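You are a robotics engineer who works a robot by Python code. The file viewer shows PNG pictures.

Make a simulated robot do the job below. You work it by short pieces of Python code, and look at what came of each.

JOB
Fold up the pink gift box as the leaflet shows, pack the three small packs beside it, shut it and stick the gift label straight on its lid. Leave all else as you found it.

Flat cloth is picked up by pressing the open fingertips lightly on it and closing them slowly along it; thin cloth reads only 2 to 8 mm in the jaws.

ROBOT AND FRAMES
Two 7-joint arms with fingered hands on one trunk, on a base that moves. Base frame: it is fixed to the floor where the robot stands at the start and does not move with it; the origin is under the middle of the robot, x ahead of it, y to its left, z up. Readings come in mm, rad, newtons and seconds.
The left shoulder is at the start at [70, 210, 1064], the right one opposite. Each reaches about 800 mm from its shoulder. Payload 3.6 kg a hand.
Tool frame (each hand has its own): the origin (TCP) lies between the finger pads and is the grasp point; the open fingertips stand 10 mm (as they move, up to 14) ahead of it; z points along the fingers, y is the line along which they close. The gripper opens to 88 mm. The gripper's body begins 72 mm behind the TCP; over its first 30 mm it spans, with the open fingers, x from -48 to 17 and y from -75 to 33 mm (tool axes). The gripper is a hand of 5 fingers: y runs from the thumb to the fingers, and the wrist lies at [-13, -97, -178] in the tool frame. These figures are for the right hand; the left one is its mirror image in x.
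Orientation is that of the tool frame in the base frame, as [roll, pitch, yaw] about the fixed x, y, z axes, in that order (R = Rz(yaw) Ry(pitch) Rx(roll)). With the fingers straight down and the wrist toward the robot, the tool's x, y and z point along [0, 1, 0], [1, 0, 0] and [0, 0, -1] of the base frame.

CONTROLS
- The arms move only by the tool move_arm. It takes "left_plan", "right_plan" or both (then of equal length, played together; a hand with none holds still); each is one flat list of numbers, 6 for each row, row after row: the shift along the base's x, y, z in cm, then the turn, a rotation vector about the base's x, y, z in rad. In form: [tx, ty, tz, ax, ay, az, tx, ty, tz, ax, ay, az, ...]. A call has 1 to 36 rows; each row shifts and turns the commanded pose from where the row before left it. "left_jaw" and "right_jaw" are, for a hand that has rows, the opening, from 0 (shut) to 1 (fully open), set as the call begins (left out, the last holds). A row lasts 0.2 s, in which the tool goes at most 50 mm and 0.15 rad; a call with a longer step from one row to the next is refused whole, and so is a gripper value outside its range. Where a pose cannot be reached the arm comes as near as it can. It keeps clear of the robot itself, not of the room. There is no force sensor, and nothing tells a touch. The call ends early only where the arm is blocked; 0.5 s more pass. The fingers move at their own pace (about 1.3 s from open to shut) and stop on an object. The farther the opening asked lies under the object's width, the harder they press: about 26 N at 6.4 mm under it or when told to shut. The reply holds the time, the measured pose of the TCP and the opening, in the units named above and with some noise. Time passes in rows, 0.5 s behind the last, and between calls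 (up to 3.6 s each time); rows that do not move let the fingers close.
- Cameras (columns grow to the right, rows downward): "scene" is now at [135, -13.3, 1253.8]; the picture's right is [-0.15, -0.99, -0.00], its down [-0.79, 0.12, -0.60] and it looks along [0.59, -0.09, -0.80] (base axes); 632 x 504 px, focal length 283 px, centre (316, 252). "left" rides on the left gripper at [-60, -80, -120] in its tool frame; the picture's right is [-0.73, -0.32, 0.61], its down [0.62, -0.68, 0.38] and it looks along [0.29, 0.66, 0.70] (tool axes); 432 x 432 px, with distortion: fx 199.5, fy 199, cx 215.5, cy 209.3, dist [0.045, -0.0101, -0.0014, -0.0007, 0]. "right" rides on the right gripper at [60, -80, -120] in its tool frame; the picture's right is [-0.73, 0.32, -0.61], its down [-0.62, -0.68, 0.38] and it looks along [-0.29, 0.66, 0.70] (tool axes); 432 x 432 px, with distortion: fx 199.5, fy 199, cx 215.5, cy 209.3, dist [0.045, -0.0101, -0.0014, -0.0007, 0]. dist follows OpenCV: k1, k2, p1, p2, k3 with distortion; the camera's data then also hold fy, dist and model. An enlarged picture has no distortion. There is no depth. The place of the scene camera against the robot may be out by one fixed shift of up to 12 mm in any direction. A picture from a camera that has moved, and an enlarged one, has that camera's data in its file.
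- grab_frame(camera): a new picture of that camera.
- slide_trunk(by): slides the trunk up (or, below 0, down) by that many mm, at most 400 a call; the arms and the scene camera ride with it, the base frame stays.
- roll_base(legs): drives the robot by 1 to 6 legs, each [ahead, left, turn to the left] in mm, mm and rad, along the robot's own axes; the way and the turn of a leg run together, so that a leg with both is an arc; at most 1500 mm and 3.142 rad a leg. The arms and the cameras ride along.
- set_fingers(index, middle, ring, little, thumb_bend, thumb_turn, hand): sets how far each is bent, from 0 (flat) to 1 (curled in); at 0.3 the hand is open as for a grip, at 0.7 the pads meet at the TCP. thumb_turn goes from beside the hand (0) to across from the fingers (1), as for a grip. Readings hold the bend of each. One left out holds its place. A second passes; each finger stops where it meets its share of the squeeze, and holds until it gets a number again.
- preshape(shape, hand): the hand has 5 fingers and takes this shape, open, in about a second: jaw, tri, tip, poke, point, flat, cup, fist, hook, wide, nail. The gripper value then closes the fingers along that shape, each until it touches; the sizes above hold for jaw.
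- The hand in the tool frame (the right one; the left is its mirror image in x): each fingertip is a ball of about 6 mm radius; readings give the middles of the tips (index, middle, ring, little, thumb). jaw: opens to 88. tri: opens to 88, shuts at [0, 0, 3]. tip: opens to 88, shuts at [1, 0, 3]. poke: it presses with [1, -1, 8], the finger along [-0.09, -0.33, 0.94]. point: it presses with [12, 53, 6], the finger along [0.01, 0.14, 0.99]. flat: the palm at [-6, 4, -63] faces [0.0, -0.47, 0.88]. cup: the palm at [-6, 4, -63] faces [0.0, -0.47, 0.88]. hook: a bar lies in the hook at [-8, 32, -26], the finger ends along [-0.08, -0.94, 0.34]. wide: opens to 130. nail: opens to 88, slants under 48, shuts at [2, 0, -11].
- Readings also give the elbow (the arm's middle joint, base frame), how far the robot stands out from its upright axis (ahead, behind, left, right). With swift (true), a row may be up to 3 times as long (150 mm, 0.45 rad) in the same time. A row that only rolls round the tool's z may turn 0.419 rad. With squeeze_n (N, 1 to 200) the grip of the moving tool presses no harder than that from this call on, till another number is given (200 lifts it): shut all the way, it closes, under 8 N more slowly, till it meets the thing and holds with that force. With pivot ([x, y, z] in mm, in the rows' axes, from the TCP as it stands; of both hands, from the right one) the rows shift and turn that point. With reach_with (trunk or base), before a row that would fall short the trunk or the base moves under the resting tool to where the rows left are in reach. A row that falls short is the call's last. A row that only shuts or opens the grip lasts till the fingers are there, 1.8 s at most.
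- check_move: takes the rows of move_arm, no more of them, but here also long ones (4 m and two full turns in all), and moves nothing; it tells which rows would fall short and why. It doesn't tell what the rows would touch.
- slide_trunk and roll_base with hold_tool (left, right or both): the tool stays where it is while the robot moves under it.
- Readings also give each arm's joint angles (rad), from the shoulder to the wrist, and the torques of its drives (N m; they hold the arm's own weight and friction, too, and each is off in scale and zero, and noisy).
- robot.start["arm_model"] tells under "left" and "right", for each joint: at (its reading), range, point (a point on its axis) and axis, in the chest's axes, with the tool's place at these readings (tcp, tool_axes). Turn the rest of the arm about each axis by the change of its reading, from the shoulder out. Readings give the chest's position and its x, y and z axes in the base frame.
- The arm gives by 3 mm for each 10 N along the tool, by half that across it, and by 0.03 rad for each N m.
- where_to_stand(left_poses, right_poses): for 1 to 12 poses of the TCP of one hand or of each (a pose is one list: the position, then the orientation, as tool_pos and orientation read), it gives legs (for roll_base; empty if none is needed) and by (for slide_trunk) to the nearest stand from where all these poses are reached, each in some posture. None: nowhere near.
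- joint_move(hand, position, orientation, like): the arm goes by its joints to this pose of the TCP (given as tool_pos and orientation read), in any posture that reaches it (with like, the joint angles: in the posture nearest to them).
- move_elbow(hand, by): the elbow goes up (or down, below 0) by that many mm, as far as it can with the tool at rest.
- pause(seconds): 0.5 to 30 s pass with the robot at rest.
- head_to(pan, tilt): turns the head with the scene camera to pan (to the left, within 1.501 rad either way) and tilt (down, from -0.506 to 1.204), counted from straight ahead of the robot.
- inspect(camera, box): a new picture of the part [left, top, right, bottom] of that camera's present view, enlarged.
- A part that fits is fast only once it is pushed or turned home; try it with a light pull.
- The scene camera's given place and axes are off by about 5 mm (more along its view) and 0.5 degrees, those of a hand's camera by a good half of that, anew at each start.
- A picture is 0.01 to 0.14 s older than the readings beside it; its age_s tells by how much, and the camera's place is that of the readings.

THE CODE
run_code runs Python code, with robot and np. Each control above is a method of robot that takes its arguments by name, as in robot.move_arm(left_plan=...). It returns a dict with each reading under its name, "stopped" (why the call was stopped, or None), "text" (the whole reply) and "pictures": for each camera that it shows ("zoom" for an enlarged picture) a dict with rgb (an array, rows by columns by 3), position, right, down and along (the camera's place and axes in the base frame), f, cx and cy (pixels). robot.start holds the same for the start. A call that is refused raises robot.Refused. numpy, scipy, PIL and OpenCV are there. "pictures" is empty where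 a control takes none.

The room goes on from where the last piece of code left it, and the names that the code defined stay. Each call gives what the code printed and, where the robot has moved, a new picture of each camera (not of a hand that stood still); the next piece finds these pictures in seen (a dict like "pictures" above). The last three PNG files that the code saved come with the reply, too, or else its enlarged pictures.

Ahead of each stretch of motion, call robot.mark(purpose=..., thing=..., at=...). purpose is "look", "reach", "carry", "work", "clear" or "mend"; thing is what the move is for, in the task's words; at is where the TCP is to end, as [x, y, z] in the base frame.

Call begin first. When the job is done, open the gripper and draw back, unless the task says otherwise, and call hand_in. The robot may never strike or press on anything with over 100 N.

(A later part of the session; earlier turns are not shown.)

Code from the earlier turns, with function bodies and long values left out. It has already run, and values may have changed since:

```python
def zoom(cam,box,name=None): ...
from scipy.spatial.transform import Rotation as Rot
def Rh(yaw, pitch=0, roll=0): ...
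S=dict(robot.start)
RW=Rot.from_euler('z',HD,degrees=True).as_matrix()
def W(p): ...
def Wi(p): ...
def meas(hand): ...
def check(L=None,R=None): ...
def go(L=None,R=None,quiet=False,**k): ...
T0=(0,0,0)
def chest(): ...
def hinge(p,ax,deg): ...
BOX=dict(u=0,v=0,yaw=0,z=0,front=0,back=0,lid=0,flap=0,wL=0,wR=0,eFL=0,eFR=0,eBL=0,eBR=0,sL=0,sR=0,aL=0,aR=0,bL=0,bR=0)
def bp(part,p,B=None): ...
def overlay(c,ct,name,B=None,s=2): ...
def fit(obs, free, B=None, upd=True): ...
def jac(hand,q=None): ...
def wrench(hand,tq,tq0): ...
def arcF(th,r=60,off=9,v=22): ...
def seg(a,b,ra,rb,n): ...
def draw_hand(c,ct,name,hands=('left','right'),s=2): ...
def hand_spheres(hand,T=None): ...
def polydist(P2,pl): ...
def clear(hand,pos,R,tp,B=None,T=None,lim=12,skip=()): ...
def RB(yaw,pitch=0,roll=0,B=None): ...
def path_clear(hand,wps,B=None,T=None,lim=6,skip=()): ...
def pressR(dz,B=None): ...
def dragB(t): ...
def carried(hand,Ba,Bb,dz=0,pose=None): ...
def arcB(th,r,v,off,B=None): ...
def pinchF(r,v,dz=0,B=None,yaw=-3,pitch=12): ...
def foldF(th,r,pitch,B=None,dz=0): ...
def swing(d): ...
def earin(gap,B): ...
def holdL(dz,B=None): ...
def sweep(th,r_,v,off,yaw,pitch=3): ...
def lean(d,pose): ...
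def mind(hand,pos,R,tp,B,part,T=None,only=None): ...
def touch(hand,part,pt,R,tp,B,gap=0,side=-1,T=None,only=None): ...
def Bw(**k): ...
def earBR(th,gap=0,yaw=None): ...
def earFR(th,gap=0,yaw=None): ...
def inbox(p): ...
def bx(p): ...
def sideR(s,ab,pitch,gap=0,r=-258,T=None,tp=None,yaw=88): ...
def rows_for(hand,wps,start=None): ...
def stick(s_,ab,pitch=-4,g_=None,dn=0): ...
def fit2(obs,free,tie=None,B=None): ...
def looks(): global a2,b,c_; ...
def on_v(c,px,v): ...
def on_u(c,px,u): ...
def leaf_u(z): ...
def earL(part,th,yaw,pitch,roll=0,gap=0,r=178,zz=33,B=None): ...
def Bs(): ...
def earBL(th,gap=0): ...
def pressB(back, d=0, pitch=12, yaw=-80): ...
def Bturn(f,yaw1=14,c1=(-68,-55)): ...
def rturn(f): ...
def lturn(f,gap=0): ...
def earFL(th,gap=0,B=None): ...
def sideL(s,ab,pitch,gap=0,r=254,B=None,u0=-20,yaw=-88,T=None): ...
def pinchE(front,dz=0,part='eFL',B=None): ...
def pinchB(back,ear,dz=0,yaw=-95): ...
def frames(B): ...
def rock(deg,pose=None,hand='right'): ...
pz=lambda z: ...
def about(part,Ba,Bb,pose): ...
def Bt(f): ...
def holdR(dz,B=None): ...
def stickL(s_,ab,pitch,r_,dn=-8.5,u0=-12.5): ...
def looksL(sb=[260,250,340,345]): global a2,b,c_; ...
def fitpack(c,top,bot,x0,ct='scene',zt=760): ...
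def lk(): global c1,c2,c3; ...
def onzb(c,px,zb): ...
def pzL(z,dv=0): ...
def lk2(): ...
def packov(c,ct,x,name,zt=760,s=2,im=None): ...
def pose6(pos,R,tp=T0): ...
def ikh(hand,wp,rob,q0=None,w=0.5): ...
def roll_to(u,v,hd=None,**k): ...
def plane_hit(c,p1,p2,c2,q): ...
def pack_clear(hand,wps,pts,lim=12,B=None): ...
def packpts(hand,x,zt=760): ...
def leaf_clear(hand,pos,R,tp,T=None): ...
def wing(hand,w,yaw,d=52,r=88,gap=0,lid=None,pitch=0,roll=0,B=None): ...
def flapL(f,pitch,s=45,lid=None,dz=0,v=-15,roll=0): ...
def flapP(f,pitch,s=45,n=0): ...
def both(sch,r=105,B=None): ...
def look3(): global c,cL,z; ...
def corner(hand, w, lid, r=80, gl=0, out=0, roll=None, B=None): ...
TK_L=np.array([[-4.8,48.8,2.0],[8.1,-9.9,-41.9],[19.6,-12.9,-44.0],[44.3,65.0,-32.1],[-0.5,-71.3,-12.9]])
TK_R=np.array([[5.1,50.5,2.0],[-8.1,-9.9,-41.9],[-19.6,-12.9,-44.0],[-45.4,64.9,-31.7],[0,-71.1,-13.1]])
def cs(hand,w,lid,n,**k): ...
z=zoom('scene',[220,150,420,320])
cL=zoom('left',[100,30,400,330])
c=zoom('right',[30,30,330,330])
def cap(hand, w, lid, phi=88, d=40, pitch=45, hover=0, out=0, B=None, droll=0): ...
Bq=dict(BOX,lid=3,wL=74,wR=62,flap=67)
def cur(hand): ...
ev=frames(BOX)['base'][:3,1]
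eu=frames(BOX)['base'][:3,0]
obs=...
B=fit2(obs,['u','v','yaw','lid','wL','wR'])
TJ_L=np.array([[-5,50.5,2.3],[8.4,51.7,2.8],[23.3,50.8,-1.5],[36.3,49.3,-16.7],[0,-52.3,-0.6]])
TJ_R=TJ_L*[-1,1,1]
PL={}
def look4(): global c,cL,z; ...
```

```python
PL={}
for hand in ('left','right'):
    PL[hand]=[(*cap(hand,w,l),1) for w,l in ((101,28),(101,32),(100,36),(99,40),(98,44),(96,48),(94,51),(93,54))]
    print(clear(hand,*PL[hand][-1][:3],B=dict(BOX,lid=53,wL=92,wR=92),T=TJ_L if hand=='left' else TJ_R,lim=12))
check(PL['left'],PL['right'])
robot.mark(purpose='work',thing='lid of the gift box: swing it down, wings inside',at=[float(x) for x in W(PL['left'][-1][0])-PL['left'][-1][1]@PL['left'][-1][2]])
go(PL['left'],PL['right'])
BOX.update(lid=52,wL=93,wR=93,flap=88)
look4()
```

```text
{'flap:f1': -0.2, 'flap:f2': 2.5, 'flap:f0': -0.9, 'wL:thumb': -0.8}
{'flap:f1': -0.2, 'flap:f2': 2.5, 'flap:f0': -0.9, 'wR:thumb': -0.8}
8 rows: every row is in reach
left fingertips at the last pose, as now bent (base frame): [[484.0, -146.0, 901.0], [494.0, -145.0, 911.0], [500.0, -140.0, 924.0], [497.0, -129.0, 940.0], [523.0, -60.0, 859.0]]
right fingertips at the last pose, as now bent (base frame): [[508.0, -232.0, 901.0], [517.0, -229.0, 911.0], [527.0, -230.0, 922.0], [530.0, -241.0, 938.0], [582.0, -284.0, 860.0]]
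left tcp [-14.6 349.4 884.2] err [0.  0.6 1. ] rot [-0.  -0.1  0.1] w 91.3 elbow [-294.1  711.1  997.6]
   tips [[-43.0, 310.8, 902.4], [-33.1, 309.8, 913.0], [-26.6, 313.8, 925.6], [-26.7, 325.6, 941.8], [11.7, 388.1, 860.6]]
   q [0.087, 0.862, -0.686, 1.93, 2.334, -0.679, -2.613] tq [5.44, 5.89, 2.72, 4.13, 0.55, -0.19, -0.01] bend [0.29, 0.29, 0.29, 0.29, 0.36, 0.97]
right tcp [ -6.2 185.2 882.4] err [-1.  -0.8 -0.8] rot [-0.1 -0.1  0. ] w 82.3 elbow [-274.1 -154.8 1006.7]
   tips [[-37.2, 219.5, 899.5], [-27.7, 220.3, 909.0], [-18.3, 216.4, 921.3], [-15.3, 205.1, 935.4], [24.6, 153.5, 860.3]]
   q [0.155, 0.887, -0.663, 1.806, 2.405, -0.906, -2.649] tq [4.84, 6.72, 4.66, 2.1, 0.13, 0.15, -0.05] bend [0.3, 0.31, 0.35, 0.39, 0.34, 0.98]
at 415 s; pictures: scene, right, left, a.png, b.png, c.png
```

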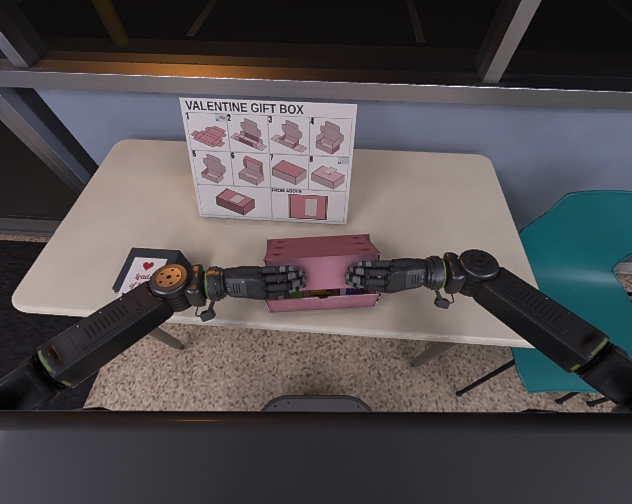

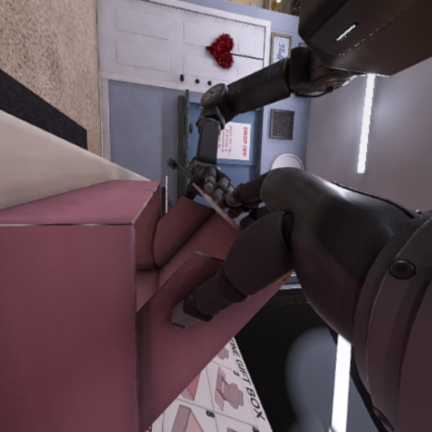

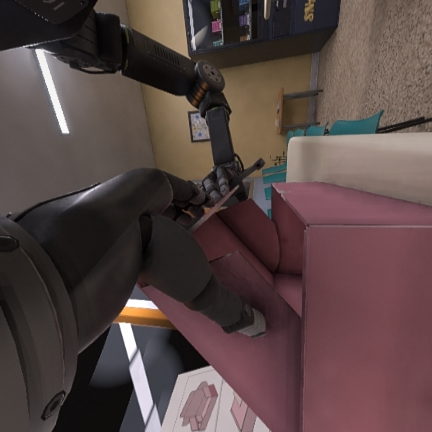

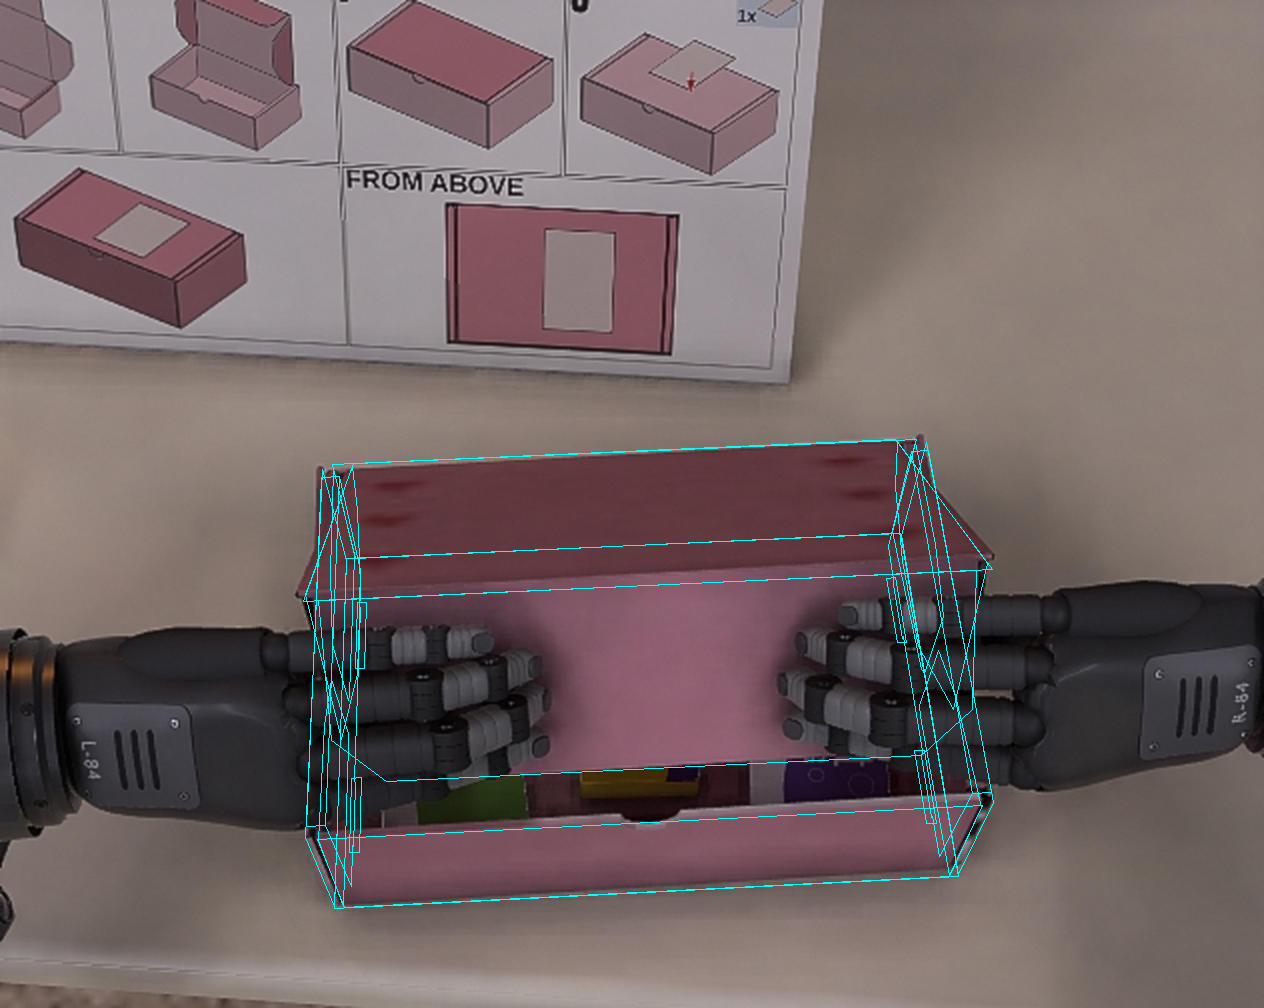

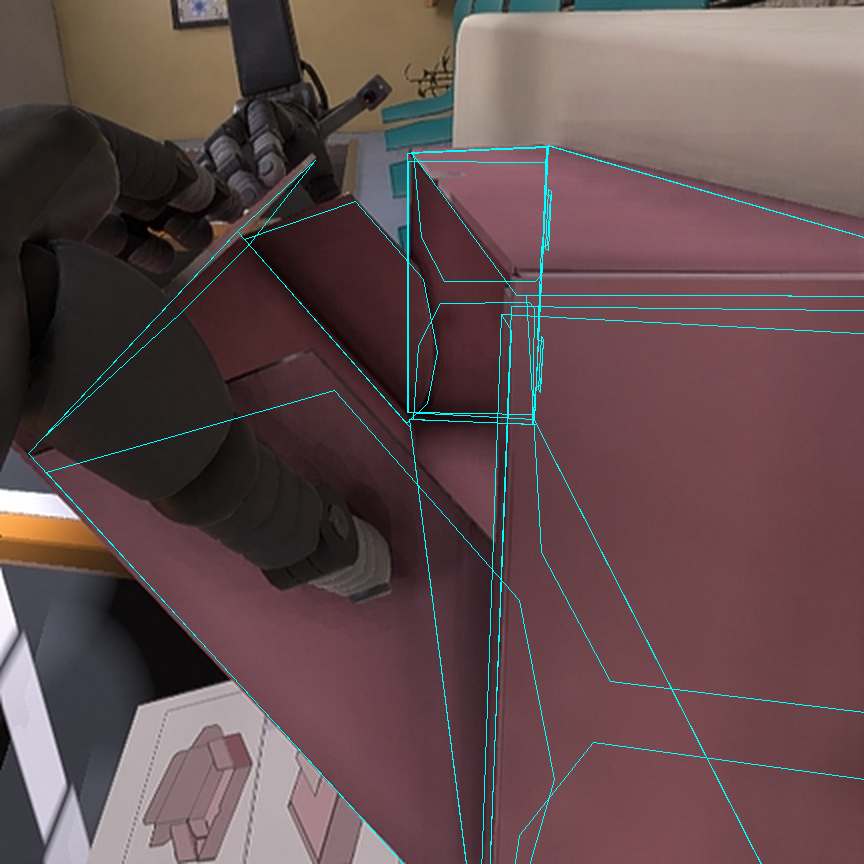

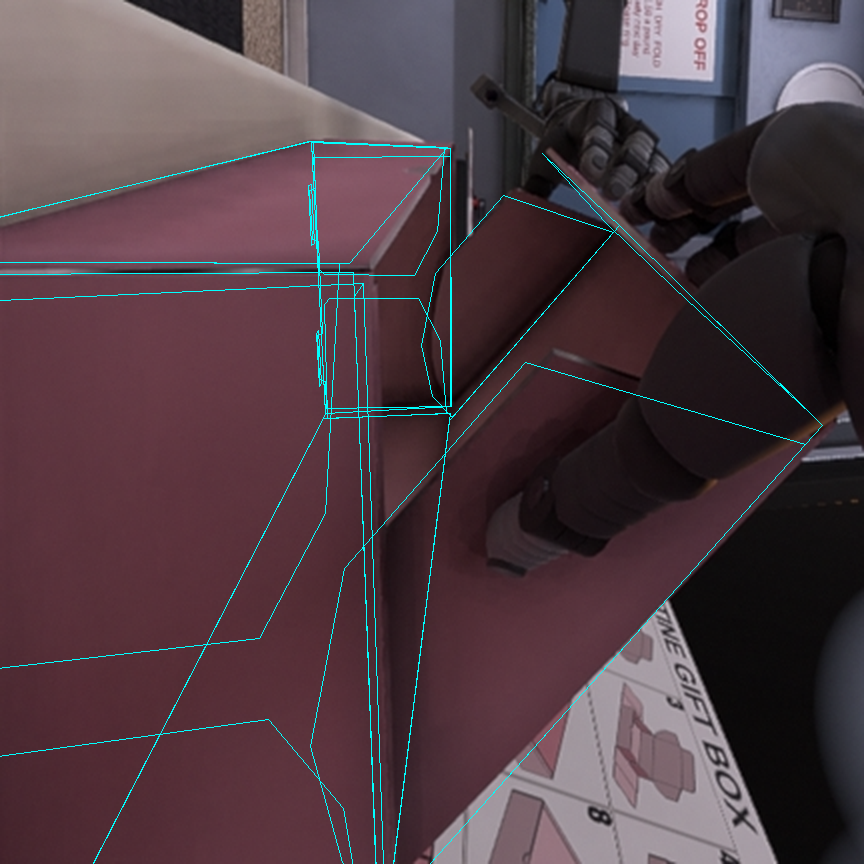

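```python
from scipy.optimize import brentq
def tuck(lam,phi,s_=38,yaw=20,v=-12,gf=0,gt=0,T=None,B=None):
    T=TJ_R if T is None else T
    B=dict(B or BOX); B['lid']=lam+90-B['back']; B['flap']=phi
    def pose(pt):
        R=RW@Rot.from_euler('z',B['yaw'],degrees=True).as_matrix()@Rot.from_euler('y',-pt,degrees=True).as_matrix()@Rh(yaw)
        return touch('right','flap',(309+s_,v),R,T[4],B,gt,T=T,only=['thumb'])
    def f(pt):
        p,R,tp=pose(pt); P=Wi(W(p)+(T[:3]-tp)@R.T); F=frames(B)['lid']
        return (-((P-F[:3,3])@F[:3,2])).min()-8.8-gf
    pt=brentq(f,-25,50); return pose(pt),pt,B
for yaw in (10,25,40):
  for lam,phi in ((51,88),(58,104),(66,105),(71,100)):
    wp,pt,B=tuck(lam,phi,yaw=yaw); T=TJ_R
    P=Wi(W(wp[0])+(T-T[4])@wp[1].T); F=frames(B)['lid']
    print(yaw,lam,round(pt,1),inbox(wp[0]).round() if False else wp[0].round(),((P[:3]-F[:3,3])@F[:3,:3]-[153,0,0]).round().tolist(),clear('right',*wp,B=B,T=T,lim=10),ikh('right',wp,(-400,284,1210)))
```

```text
10 51 -9.8 [-33. 254. 910.] [[77.0, 11.0, -9.0], [74.0, -2.0, -10.0], [75.0, -17.0, -15.0]] {'lid:f1': 1.3, 'lid:f2': 5.9, 'lid:f0': -0.0, 'flap:thumb': -0.2} (array([-0.1, -0.2, -0.5,  2.2,  2.9,  1.4, -3. ]), np.float64(57.84), np.float64(0.0), 'elbow', array([-333.,  142.,  910.]), 'wrist', array([ -43.,  233., 1092.]), 'd', 351)
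10 58 -1.7 [-34. 254. 885.] [[69.0, 11.0, -9.0], [66.0, -2.0, -10.0], [66.0, -17.0, -15.0]] {'lid:f1': 1.3, 'lid:f2': 5.9, 'lid:f0': -0.0, 'lid:thumb': 2.4, 'flap:thumb': -0.4} (array([-0.1, -0.1, -0.5,  2.1,  2.9,  1.4, -3. ]), np.float64(25.78), np.float64(0.0), 'elbow', array([-330.,  131.,  907.]), 'wrist', array([ -70.,  231., 1063.]), 'd', 340)
10 66 6.4 [-39. 254. 863.] [[69.0, 11.0, -9.0], [66.0, -2.0, -10.0], [66.0, -17.0, -15.0]] {'lid:f1': 1.3, 'lid:f2': 5.9, 'lid:f0': -0.0, 'lid:thumb': 2.3, 'flap:thumb': -0.5} (array([-0.1, -0. , -0.6,  2.2,  2.9,  1.4, -2.9]), np.float64(0.01), np.float64(0.0), 'elbow', array([-326.,   99.,  903.]), 'wrist', array([-100.,  230., 1034.]), 'd', 331)
10 71 11.1 [-42. 254. 850.] [[70.0, 11.0, -9.0], [67.0, -2.0, -10.0], [67.0, -17.0, -15.0]] {'front:thumb': 9.0, 'lid:f1': 1.3, 'lid:f2': 5.9, 'lid:f0': 0.0, 'lid:thumb': 3.5, 'flap:thumb': -0.2} (array([-0. ,  0.2, -0.7,  2.2,  2.9,  1.3, -2.7]), np.float64(0.0), np.float64(0.01), 'elbow', array([-313.,   43.,  905.]), 'wrist', array([-116.,  229., 1016.]), 'd', 329)
25 51 -6.5 [-33. 254. 910.] [[88.0, 36.0, -9.0], [82.0, 24.0, -12.0], [80.0, 10.0, -19.0]] {'lid:f1': 3.2, 'lid:f2': 9.8, 'lid:f0': 0.0, 'flap:thumb': -0.2} (array([ 1.9,  0.4, -2.6,  2. ,  2.9,  0.4, -0.6]), np.float64(78.71), np.float64(0.0), 'elbow', array([ -49.,  -25., 1278.]), 'wrist', array([ -46.,  223., 1091.]), 'd', 344)
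25 58 1.5 [-33. 254. 884.] [[78.0, 36.0, -9.0], [72.0, 24.0, -12.0], [70.0, 10.0, -19.0]] {'lid:f1': 3.3, 'lid:f2': 9.9, 'lid:f0': 0.0, 'lid:thumb': 4.3, 'flap:thumb': -0.2} (array([-0. , -0. , -0.6,  2.2,  2.9,  1.4, -3. ]), np.float64(38.24), np.float64(0.0), 'elbow', array([-316.,  101.,  904.]), 'wrist', array([ -71.,  221., 1061.]), 'd', 335)
25 66 9.5 [-38. 254. 862.] [[77.0, 36.0, -9.0], [71.0, 24.0, -12.0], [69.0, 10.0, -19.0]] {'lid:f1': 3.3, 'lid:f2': 9.9, 'lid:f0': 0.0, 'lid:thumb': 3.7, 'flap:thumb': -0.2} (array([-0.1,  0. , -0.7,  2.2,  2.9,  1.3, -3. ]), np.float64(21.62), np.float64(0.0), 'elbow', array([-326.,   81.,  902.]), 'wrist', array([ -99.,  219., 1032.]), 'd', 328)
25 71 14.5 [-42. 254. 850.] [[81.0, 36.0, -9.0], [75.0, 24.0, -12.0], [73.0, 10.0, -19.0]] {'front:thumb': 9.0, 'lid:f1': 3.3, 'lid:f2': 9.9, 'lid:f0': 0.0, 'lid:thumb': 6.5, 'flap:thumb': -0.2} (array([-0.1,  0.1, -0.7,  2.2,  2.9,  1.2, -3. ]), np.float64(12.47), np.float64(0.0), 'elbow', array([-344.,   65.,  903.]), 'wrist', array([-119.,  218., 1013.]), 'd', 325)
40 51 1.1 [-33. 254. 910.] [[107.0, 58.0, -9.0], [99.0, 48.0, -15.0], [95.0, 36.0, -24.0]] {'lid:f1': 5.8, 'lid:f0': -0.0, 'flap:thumb': -0.2} (array([ 1.9,  0.3, -2.6,  2.1,  2.9,  0.5, -0.8]), np.float64(53.87), np.float64(0.0), 'elbow', array([ -47.,  -12., 1289.]), 'wrist', array([ -60.,  214., 1087.]), 'd', 330)
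40 58 9.5 [-33. 254. 884.] [[97.0, 58.0, -9.0], [90.0, 48.0, -15.0], [86.0, 36.0, -24.0]] {'lid:f1': 5.9, 'lid:f0': 0.0, 'flap:thumb': -0.2} (array([ 1.8,  0.3, -2.6,  2.2,  2.9,  0.8, -0.9]), np.float64(44.61), np.float64(0.0), 'elbow', array([ -39.,  -11., 1252.]), 'wrist', array([ -85.,  212., 1055.]), 'd', 323)
40 66 17.5 [-38. 254. 862.] [[96.0, 58.0, -9.0], [89.0, 48.0, -15.0], [85.0, 36.0, -24.0]] {'lid:f1': 5.9, 'lid:f0': -0.0, 'lid:thumb': 10.0, 'flap:thumb': -0.2} (array([-0. ,  0.2, -0.8,  2.2,  2.9,  1.2, -3. ]), np.float64(32.75), np.float64(0.0), 'elbow', array([-314.,   24.,  907.]), 'wrist', array([-113.,  211., 1024.]), 'd', 319)
40 71 22.4 [-42. 254. 850.] [[100.0, 58.0, -9.0], [92.0, 48.0, -15.0], [88.0, 36.0, -24.0]] {'front:thumb': 9.0, 'lid:f1': 5.9, 'lid:f0': 0.0, 'flap:thumb': -0.2} (array([ 0.7,  0.6, -1.5,  2.2,  2.9,  1.1, -2.2]), np.float64(15.77), np.float64(0.0), 'elbow', array([-167.,  -83., 1003.]), 'wrist', array([-132.,  210., 1004.]), 'd', 318)
at 415 s; pictures: none, as the robot has not moved
```

```python
def tuck(lam,phi,s_=38,yaw=0,rho=0,v=-12,gf=0,gt=0,T=None,B=None):
    T=TJ_R if T is None else T
    B=dict(B or BOX); B['lid']=lam+90-B['back']; B['flap']=phi
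    def pose(pt):
        R=RW@Rot.from_euler('z',B['yaw'],degrees=True).as_matrix()@Rot.from_euler('y',-pt,degrees=True).as_matrix()@Rh(yaw,0,rho)
        return touch('right','flap',(309+s_,v),R,T[4],B,gt,T=T,only=['thumb'])
    def f(pt):
        p,R,tp=pose(pt); P=Wi(W(p)+(T[:3]-tp)@R.T); F=frames(B)['lid']
        return (-((P-F[:3,3])@F[:3,2])).min()-8.8-gf
    pt=brentq(f,-25,50); return pose(pt),pt,B
for rob in ((-400,284,1210),(-500,284,1210),(-580,330,1210)):
 for yaw,rho in ((0,0),(0,25),(0,45),(20,25),(20,45)):
  o=[]
  for lam,phi in ((51,88),(66,105)):
    wp,pt,B=tuck(lam,phi,yaw=yaw,rho=rho); q=ikh('right',wp,rob)
    o.append((round(pt),q[0].round(1).tolist(),float(q[1]),float(q[2]),q[-1]))
  print(rob,yaw,rho,o,clear('right',*wp,B=B,T=TJ_R,lim=5))
```

```text
(-400, 284, 1210) 0 0 [(-11, [-0.2, -0.4, -0.4, 2.1, 2.6, 1.4, -3.0], 51.72, 0.0, 353), (6, [-0.1, -0.1, -0.5, 2.2, 2.7, 1.4, -2.8], 0.01, 0.0, 332)] {'lid:f1': 0.2, 'lid:f2': 3.4, 'lid:f0': 0.0, 'lid:thumb': 2.4, 'flap:thumb': -0.2}
(-400, 284, 1210) 0 25 [(-7, [1.8, 0.5, -2.6, 2.1, 2.9, 0.6, -0.2], 52.69, 0.0, 326), (9, [1.6, 0.4, -2.6, 2.2, 2.9, 1.1, -0.3], 20.28, 0.0, 318)] {'lid:f1': 2.5, 'lid:f2': 0.0, 'lid:thumb': 2.0, 'flap:thumb': -0.5}
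(-400, 284, 1210) 0 45 [(-4, [1.7, 0.6, -2.5, 2.2, 2.9, 0.6, -0.1], 0.0, 0.0, 328), (13, [1.0, 0.9, -1.8, 2.2, 2.7, 0.7, -0.7], 0.02, 0.2, 337)] {'lid:f2': 0.0, 'lid:palm': -5.1, 'lid:f3': 0.3, 'lid:thumb': 2.2, 'flap:palm': -2.2, 'flap:thumb': -0.1}
(-400, 284, 1210) 20 25 [(-8, [1.9, 0.4, -2.6, 2.0, 2.9, 0.2, -0.2], 20.55, 0.0, 355), (9, [1.7, 0.4, -2.6, 2.2, 2.9, 0.8, -0.5], 4.37, 0.0, 333)] {'lid:f1': -0.0, 'lid:f2': 0.4, 'lid:f0': 2.2, 'lid:thumb': 2.2, 'flap:thumb': -0.1}
(-400, 284, 1210) 20 45 [(-4, [1.7, 0.6, -2.4, 2.0, 2.4, 0.2, 0.2], 0.0, 0.12, 369), (14, [1.4, 0.8, -2.2, 2.1, 2.5, 0.4, -0.5], 0.0, 0.36, 357)] {'lid:f1': 3.6, 'lid:f2': -0.0, 'lid:f3': 4.5, 'lid:thumb': 0.4, 'flap:thumb': -0.3}
(-500, 284, 1210) 0 0 [(-11, [0.2, -0.4, -0.2, 1.7, 2.7, 1.4, -3.0], 45.34, 0.0, 439), (6, [0.2, -0.1, -0.4, 1.8, 2.9, 1.4, -2.8], 0.0, 0.0, 408)] {'lid:f1': 0.2, 'lid:f2': 3.4, 'lid:f0': 0.0, 'lid:thumb': 2.4, 'flap:thumb': -0.2}
(-500, 284, 1210) 0 25 [(-7, [1.8, 0.4, -2.6, 1.7, 2.9, 0.2, 0.0], 39.95, 0.0, 415), (9, [1.7, 0.4, -2.6, 1.9, 2.9, 0.7, -0.2], 20.95, 0.0, 396)] {'lid:f1': 2.5, 'lid:f2': 0.0, 'lid:thumb': 2.0, 'flap:thumb': -0.5}
(-500, 284, 1210) 0 45 [(-4, [1.8, 0.5, -2.5, 1.8, 2.6, 0.4, 0.3], 0.0, 0.04, 414), (13, [1.3, 0.7, -2.0, 1.8, 2.6, 0.5, -0.3], 0.0, 0.25, 411)] {'lid:f2': 0.0, 'lid:palm': -5.1, 'lid:f3': 0.3, 'lid:thumb': 2.2, 'flap:palm': -2.2, 'flap:thumb': -0.1}
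(-500, 284, 1210) 20 25 [(-8, [1.5, 0.6, -2.0, 1.7, 1.4, -0.5, 1.0], 0.03, 0.58, 445), (9, [1.8, 0.3, -2.6, 1.8, 2.8, 0.4, -0.3], 0.0, 0.01, 415)] {'lid:f1': -0.0, 'lid:f2': 0.4, 'lid:f0': 2.2, 'lid:thumb': 2.2, 'flap:thumb': -0.1}
(-500, 284, 1210) 20 45 [(-4, [1.2, 0.7, -1.6, 1.6, 1.8, -0.4, 0.5], 0.03, 0.91, 458), (14, [1.4, 0.7, -2.1, 1.7, 2.1, 0.2, 0.0], 0.0, 0.5, 437)] {'lid:f1': 3.6, 'lid:f2': -0.0, 'lid:f3': 4.5, 'lid:thumb': 0.4, 'flap:thumb': -0.3}
(-580, 330, 1210) 0 0 [(-11, [1.8, 0.3, -2.3, 1.4, 1.4, -0.7, 1.2], 0.03, 0.24, 498), (6, [0.4, -0.2, -0.2, 1.6, 2.9, 1.2, -3.0], 7.93, 0.0, 461)] {'lid:f1': 0.2, 'lid:f2': 3.4, 'lid:f0': 0.0, 'lid:thumb': 2.4, 'flap:thumb': -0.2}
(-580, 330, 1210) 0 25 [(-7, [1.7, 0.5, -2.3, 1.5, 1.4, -0.3, 1.3], 0.04, 0.29, 483), (9, [1.7, 0.4, -2.6, 1.6, 2.9, 0.4, -0.1], 6.74, 0.0, 459)] {'lid:f1': 2.5, 'lid:f2': 0.0, 'lid:thumb': 2.0, 'flap:thumb': -0.5}
(-580, 330, 1210) 0 45 [(-4, [0.9, 0.7, -1.1, 1.5, 1.3, -0.6, 0.8], 0.0, 0.82, 485), (13, [0.5, 0.5, -0.7, 1.5, 1.1, -0.5, 0.5], 0.0, 0.93, 476)] {'lid:f2': 0.0, 'lid:palm': -5.1, 'lid:f3': 0.3, 'lid:thumb': 2.2, 'flap:palm': -2.2, 'flap:thumb': -0.1}
(-580, 330, 1210) 20 25 [(-8, [1.2, 0.5, -1.4, 1.3, 1.5, -0.8, 0.4], 0.0, 0.59, 515), (9, [0.9, 0.6, -1.2, 1.5, 1.1, -0.6, 0.5], 0.0, 0.82, 480)] {'lid:f1': -0.0, 'lid:f2': 0.4, 'lid:f0': 2.2, 'lid:thumb': 2.2, 'flap:thumb': -0.1}
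(-580, 330, 1210) 20 45 [(-4, [0.9, 0.5, -1.0, 1.2, 1.8, -0.8, 0.1], 0.0, 0.56, 531), (14, [0.7, 0.5, -0.8, 1.3, 1.6, -0.6, -0.1], 0.0, 0.76, 505)] {'lid:f1': 3.6, 'lid:f2': -0.0, 'lid:f3': 4.5, 'lid:thumb': 0.4, 'flap:thumb': -0.3}
at 415 s; pictures: none, as the robot has not moved
```

```python
def press(lam,r=72,v=52,gap=0,lean=-10,B=None,T=None):
    T=TJ_R if T is None else T
    B=dict(B or BOX); B['lid']=lam+90-B['back']; F=frames(B)['lid']; n=-F[:3,2]
    def hh(pt):
        R=RB(90,pt,-lean,B); P=Wi(W(T0)+T@R.T)@n; return P[4]-7-(P[:3].min()-6.3)
    pt=brentq(hh,-20,20); R=RB(90,pt,-lean,B)
    return touch('right','lid',(153+r,v),R,T[0],B,gap,T=T)
def flp(lam,phi,s_=31,v=48,roll=50,pitch=15,gap=0,B=None):
    B=dict(B or BOX); B['lid']=lam+90-B['back']; B['flap']=phi
    return touch('left','flap',(309+s_,v),RB(-90,pitch,roll,B),TJ_L[2],B,gap,T=TJ_L,only=['f0','f1','f2','f3'])
def BB(lam,phi): return dict(BOX,lid=lam+90-BOX['back'],flap=phi,wL=89,wR=89)
for lam,phi in ((51,88),(61,105),(70,101)):
    a=press(lam); b=flp(lam,phi)
    print(lam,'R',a[0].round(),clear('right',*a,B=BB(lam,phi),T=TJ_R,lim=10),ikh('right',a,(-400,284,1210)))
    print(lam,'L',b[0].round(),clear('left',*b,B=BB(lam,phi),T=TJ_L,lim=10),ikh('left',b,(-400,284,1210)))
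    def SP(hand,w,T): 
        sp,lab=hand_spheres(hand,T); return W(w[0])+(sp[:,:3]-w[2])@w[1].T,sp[:,3]
    (P,ra),(Q,rb)=SP('right',a,TJ_R),SP('left',b,TJ_L); print('hands gap',(np.linalg.norm(P[:,None]-Q[None],axis=2)-ra[:,None]-rb[None]).min().round())
ev=frames(BOX)['base'][:3,1]; eu=frames(BOX)['base'][:3,0]; ez=np.array([0,0,1.])
p,R_=cur('right'); Fi=Wi(W(p)+R_@TJ_R[0]); nf=-frames(BOX)['flap'][:3,2]
a=press(51,gap=3)
Rw=[(Fi+nf*16-ev*10,RB(90,35,-46),TJ_R[0],2),(bx((-55,-35,205)),RB(90,8,-20),TJ_R[0],4),(bx((5,30,180)),a[1],TJ_R[0],4),(*a,3)]
print(len(rows_for('right',Rw)[0])); path_clear('right',Rw,dict(BOX,wR=90),TJ_R,lim=7)
Lw=[(*flp(51,88,s_=17,v=42,roll=51,pitch=40),3),(*flp(51,88,s_=24),9)]
path_clear('left',Lw,dict(BOX,wL=90),TJ_L,lim=3)
check(Lw,Rw)
```

```text
51 R [ 65. 324. 887.] {'lid:f1': 5.8, 'lid:f0': -0.3, 'lid:thumb': -0.0} (array([ 1.2,  0.5, -1.5,  1.4,  1.9, -1. , -0.9]), np.float64(0.0), np.float64(0.42), 'elbow', array([ -66.,  -46., 1114.]), 'wrist', array([ 122.,  171., 1054.]), 'd', 490)
51 L [-35. 314. 918.] {'flap:f1': 0.0, 'flap:f2': 4.2, 'flap:f0': -0.0} (array([ 0. ,  1. , -0.8,  2.4,  0.4, -0.4, -0.7]), np.float64(0.0), np.float64(0.14), 'elbow', array([-305.,  744., 1030.]), 'wrist', array([-154.,  496.,  995.]), 'd', 279)
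hands gap 91.0
61 R [ 57. 323. 877.] {'lid:f1': 3.6, 'lid:f0': -0.3, 'lid:thumb': -0.0} (array([ 1.2,  0.5, -1.6,  1.5,  1.9, -1. , -0.8]), np.float64(0.0), np.float64(0.43), 'elbow', array([ -68.,  -48., 1109.]), 'wrist', array([ 114.,  172., 1046.]), 'd', 486)
61 L [-36. 314. 883.] {'flap:f1': 2.7, 'flap:f2': -0.3, 'flap:f0': 8.7, 'flap:f3': 6.8} (array([ 0.1,  1. , -0.9,  2.3,  0.2, -0.3, -0.6]), np.float64(0.0), np.float64(0.25), 'elbow', array([-305.,  739., 1024.]), 'wrist', array([-155.,  496.,  960.]), 'd', 307)
hands gap 81.0
70 R [ 51. 323. 868.] {'lid:f1': 1.6, 'lid:f2': 8.4, 'lid:f0': -0.3, 'lid:thumb': -0.0} (array([ 1.1,  0.5, -1.5,  1.5,  1.8, -1. , -0.8]), np.float64(0.01), np.float64(0.41), 'elbow', array([ -74.,  -49., 1097.]), 'wrist', array([ 108.,  173., 1038.]), 'd', 483)
70 L [-43. 314. 859.] {'front:f1': 4.9, 'front:f0': 3.8, 'flap:f1': 4.0, 'flap:f2': -0.3, 'flap:f3': 5.3} (array([-0. ,  0.9, -0.9,  2.2,  0.3, -0.2, -0.7]), np.float64(0.01), np.float64(0.31), 'elbow', array([-318.,  731., 1012.]), 'wrist', array([-162.,  495.,  936.]), 'd', 322)
hands gap 83.0
14
   right 1 {'flap:f1': 6.4, 'flap:f0': 6.2}
   right 14 {'lid:f0': 2.7, 'lid:thumb': 3.0}
   left 1 {'flap:f1': -0.4, 'flap:f2': 2.6, 'flap:f0': -1.4, 'wL:thumb': -1.7}
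   left 2 {'flap:f1': 0.0, 'flap:f0': -0.9, 'wL:thumb': -1.2}
   left 3 {'flap:f1': 0.5, 'flap:f0': -0.4, 'wL:thumb': -0.8}
   left 4 {'flap:f1': 0.4, 'flap:f0': -0.4}
   left 5 {'flap:f1': 0.3, 'flap:f0': -0.4}
   left 6 {'flap:f1': 0.2, 'flap:f0': -0.3}
   left 7 {'flap:f1': 0.2, 'flap:f0': -0.3}
   left 8 {'flap:f1': 0.1, 'flap:f0': -0.3}
   left 9 {'flap:f1': 0.1, 'flap:f0': -0.2}
   left 10 {'flap:f1': 0.1, 'flap:f0': -0.2}
   left 11 {'flap:f1': 0.0, 'flap:f0': -0.1}
   left 12 {'flap:f1': 0.0, 'flap:f0': -0.0}
14 rows: every row is in reach
left fingertips at the last pose, as now bent (base frame): [[480.0, -144.0, 900.0], [490.0, -142.0, 909.0], [496.0, -140.0, 922.0], [491.0, -135.0, 942.0], [476.0, -42.0, 887.0]]
right fingertips at the last pose, as now bent (base frame): [[591.0, -112.0, 889.0], [604.0, -108.0, 885.0], [620.0, -108.0, 886.0], [634.0, -108.0, 897.0], [621.0, -205.0, 883.0]]
at 415 s; pictures: scene
```

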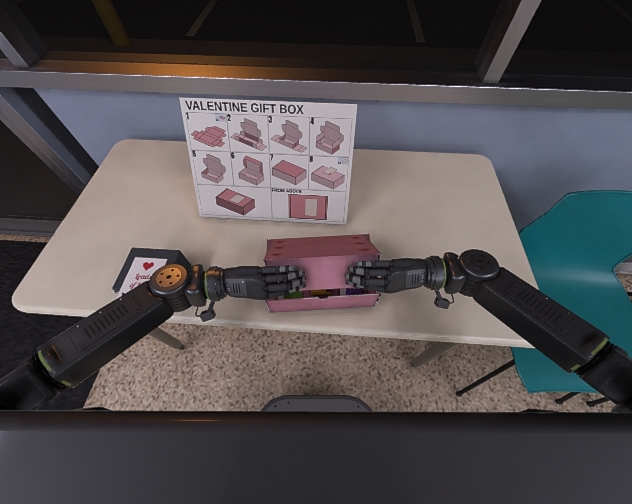

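```python
FK=dict(v=52,roll=50,pitch=28)
for lam,phi in ((51,88),(61,105),(70,101)):
    b=flp(lam,phi,**FK); print(lam,'L',b[0].round(),clear('left',*b,B=BB(lam,phi),T=TJ_L,lim=12),ikh('left',b,(-400,284,1210)))
a=press(50.5,v=56,gap=1)
Rw=[(Fi+nf*16-ev*10,RB(90,35,-46),TJ_R[0],2),(bx((-55,-35,205)),RB(90,8,-20),TJ_R[0],4),(bx((5,32,180)),a[1],TJ_R[0],4),(*a,3)]
Lw=[(*flp(51,88,s_=16,v=42,roll=51,pitch=41),3),(*flp(51,88,s_=22,v=46,roll=50,pitch=28),8)]
robot.mark(purpose='reach',thing='lid of the gift box: right hand onto its top',at=[float(x) for x in W(a[0])-a[1]@a[2]])
go(Lw,Rw)
BOX.update(wL=89,wR=89,lid=51.5)
def look5():
    global z,c,cL
    z=zoom('scene',[230,190,410,340]); overlay(z,'scene','a.png')
    cL=zoom('left',[132,132,432,432]); overlay(cL,'left','b.png')
    c=zoom('right',[0,60,330,390]); overlay(c,'right','c.png')
look5()
```

```text
51 L [-35. 318. 918.] {'flap:f1': 0.1, 'flap:f2': 3.7, 'flap:f0': -0.3} (array([-0.1,  0.9, -0.6,  2.2,  1.6, -0.4, -2. ]), np.float64(0.0), np.float64(0.32), 'elbow', array([-333.,  724., 1004.]), 'wrist', array([-120.,  527.,  966.]), 'd', 325)
61 L [-36. 318. 883.] {'flap:f1': 3.2, 'flap:f2': -0.3, 'flap:f0': 9.0, 'flap:f3': 5.4, 'sL:thumb': 8.9, 'aL:thumb': 11.6} (array([-0.2,  0.8, -0.6,  2.1,  1.7, -0.4, -2.2]), np.float64(0.01), np.float64(0.43), 'elbow', array([-341.,  710.,  990.]), 'wrist', array([-121.,  527.,  930.]), 'd', 352)
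70 L [-44. 318. 859.] {'front:f1': 5.3, 'front:f0': 4.0, 'flap:f1': 4.5, 'flap:f2': -0.3, 'flap:f0': 11.3, 'flap:f3': 3.9, 'sL:thumb': 8.9} (array([-0.2,  0.8, -0.6,  2. ,  1.8, -0.5, -2.3]), np.float64(0.01), np.float64(0.49), 'elbow', array([-350.,  702.,  983.]), 'wrist', array([-129.,  526.,  907.]), 'd', 367)
left tcp [-27.6 355.5 889.3] err [-0.6 -1.2 -1.4] rot [-0.1 -0.1 -0.2] w 91.4 elbow [-271.8  751.9 1057. ]
   tips [[-45.0, 308.9, 899.5], [-35.5, 308.3, 910.4], [-29.5, 311.3, 923.4], [-31.3, 319.7, 941.5], [-10.5, 403.0, 872.6]]
   q [0.304, 1.096, -1.068, 2.21, 1.915, -0.119, -2.107] tq [5.15, 7.08, 2.48, 3.09, 0.21, 0.35, -0.01] bend [0.3, 0.29, 0.29, 0.29, 0.36, 0.97]
right tcp [ 73.3 277.5 888.5] err [-0.7 -0.3  1.4] rot [-0.2 -0.  -0.1] w 91.0 elbow [ -81.8  -38.1 1066.1]
   tips [[65.8, 327.5, 889.9], [78.6, 329.8, 886.2], [93.7, 330.7, 887.7], [109.4, 328.5, 901.5], [76.3, 225.8, 886.6]]
   q [1.025, 0.459, -1.232, 1.449, 1.677, -1.175, -0.777] tq [11.94, -0.12, 5.52, 2.4, 0.42, 0.19, -0.07] bend [0.29, 0.29, 0.29, 0.28, 0.37, 0.98]
at 419 s; pictures: scene, right, left, a.png, b.png, c.png
```

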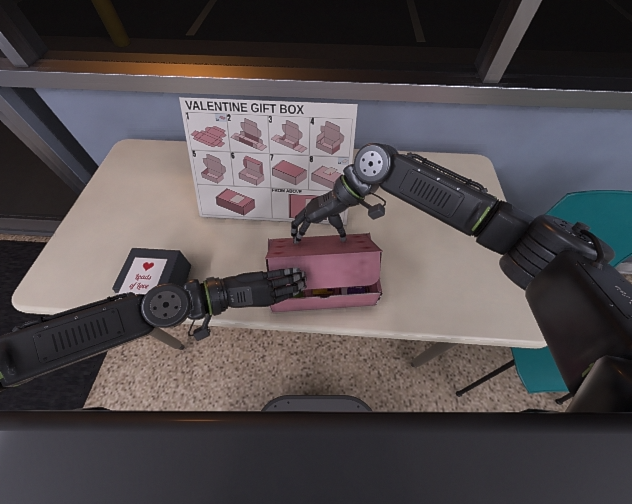

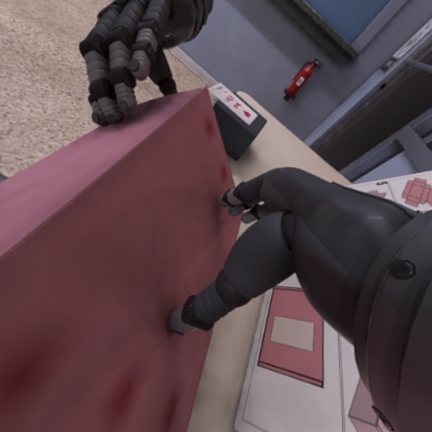

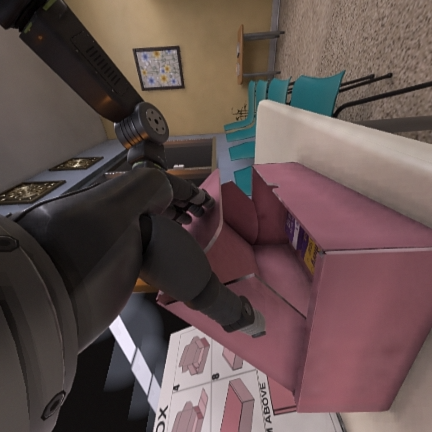

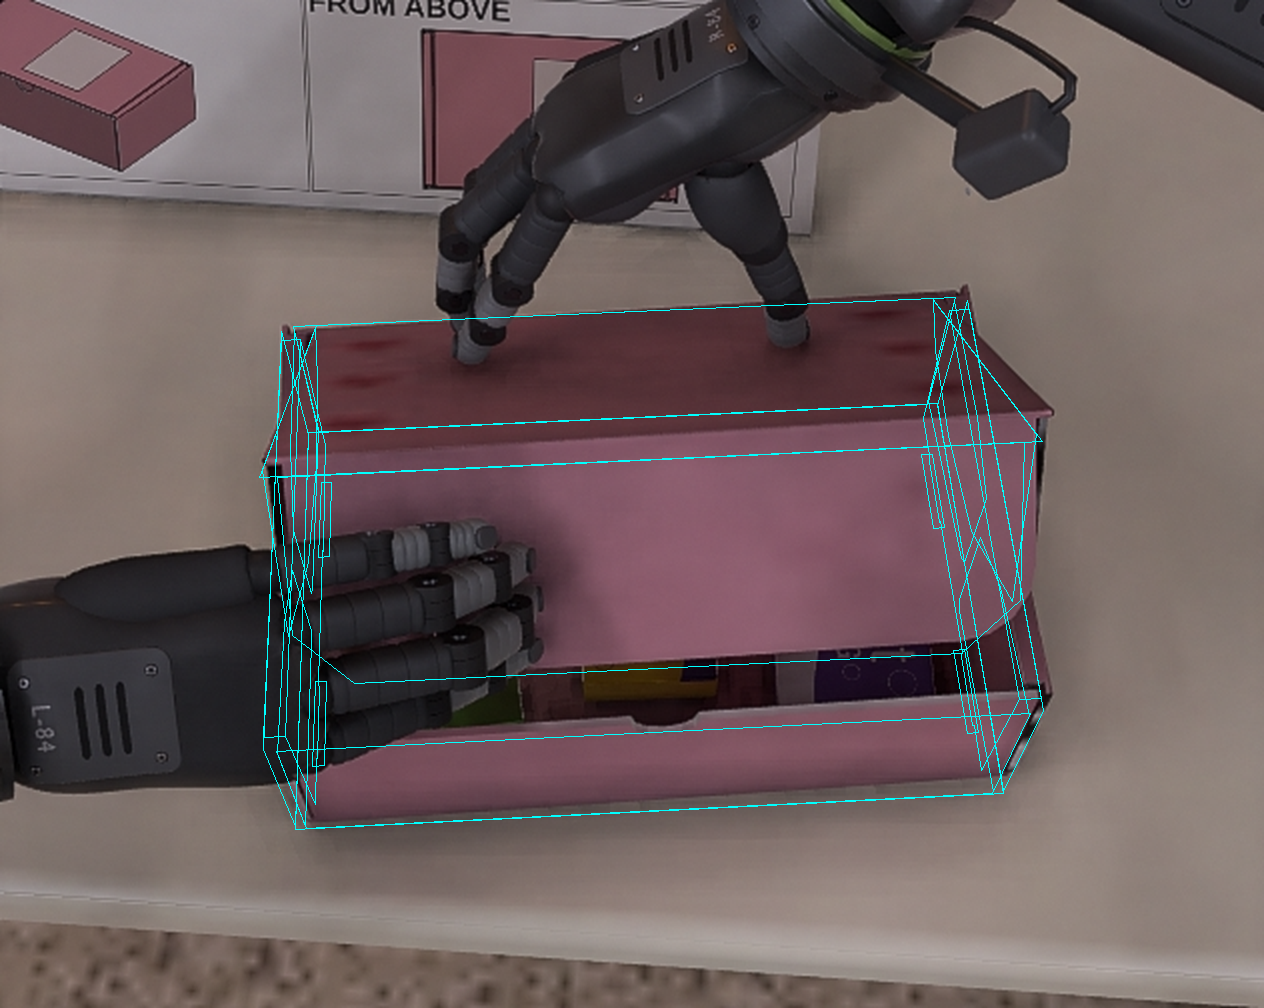

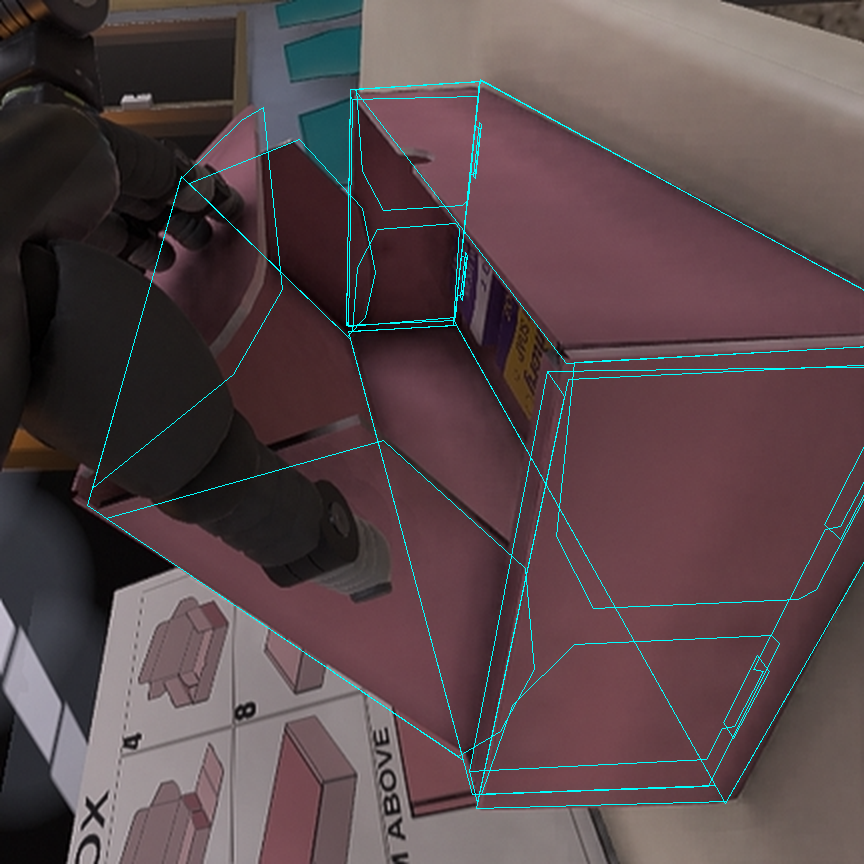

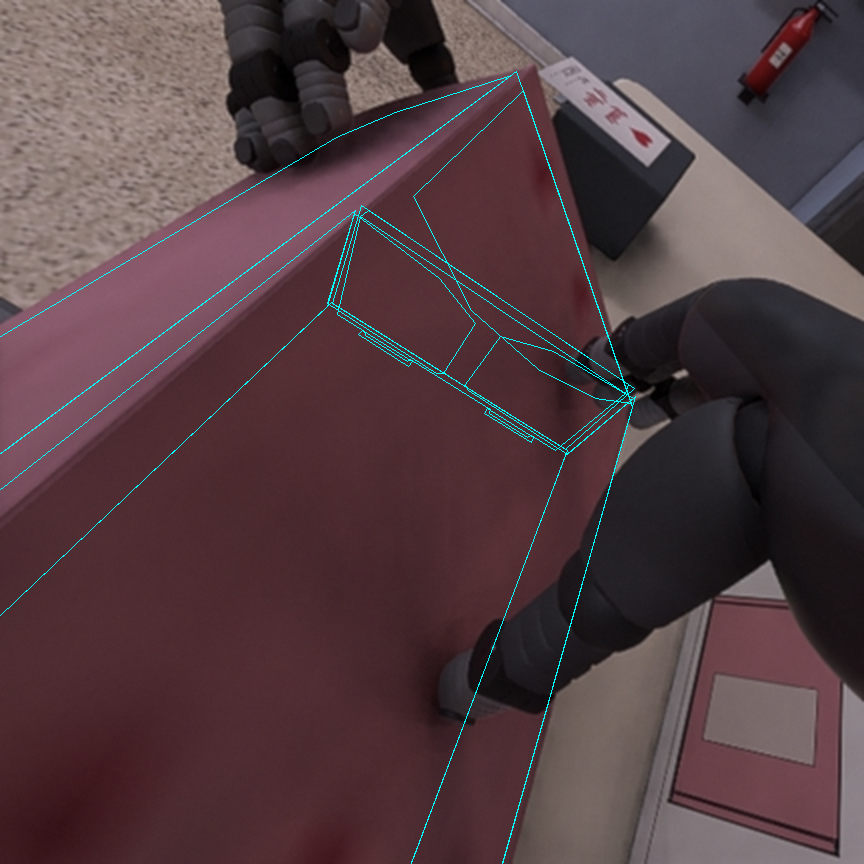

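```python
obs=[(z,'scene','front',(-152,-120.5,-1.2),(1038,692)),(z,'scene','base',(-83.5,120.5,-2.5),(314,821)),(z,'scene','base',(-83.5,-120.5,-2.5),(992,779)),
(z,'scene','lid',(309,114.5,-2.5),(262,460)),(z,'scene','lid',(309,-114.5,-2.5),(1053,411)),(z,'scene','back',(153,122,-2.5),(287,326)),(z,'scene','back',(153,-122,-2.5),(966,287)),(z,'scene','flap',(374,-90,-2.5),(968,641)),
(cL,'left','front',(-152,120.5,-1.2),(565,351)),(cL,'left','front',(-152,-120.5,-1.2),(357,93)),(cL,'left','flap',(374,-90,-1),(259,108)),(cL,'left','flap',(374,90,-1),(264,280)),(cL,'left','lid',(309,114,-2.5),(76,500)),
(c,'right','lid',(309,114,-2.5),(535,68))]
B=fit2(obs,['u','v','yaw','lid','flap']); BOX.update(B)
overlay(z,'scene','a.png');overlay(cL,'left','b.png');overlay(c,'right','c.png')
for hand in ('left','right'):
    p,R_=meas(hand); print(clear(hand,Wi(p),R_,T0,lim=8))
```

```text
{'u': 40.3, 'v': 268.4, 'yaw': 4.2, 'lid': 51.1, 'flap': 85.8} res mm [-0.2  2.9  0.9  4.4  2.4  3.3 -1.   0.3  0.9  0.7  1.3 -3.4 -3.3 -3.   1.7  0.1 -1.7  0.5 -2.6  1.5 -1.6  1.3  0.7  0.4  0.8  4.2 -2.3  1.2]
{'flap:f1': -0.7, 'flap:f2': 3.9, 'flap:f0': -1.5}
{'lid:f1': 5.2, 'lid:f0': -0.3, 'lid:thumb': -1.2}
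at 419 s; pictures: a.png, b.png, c.png
```

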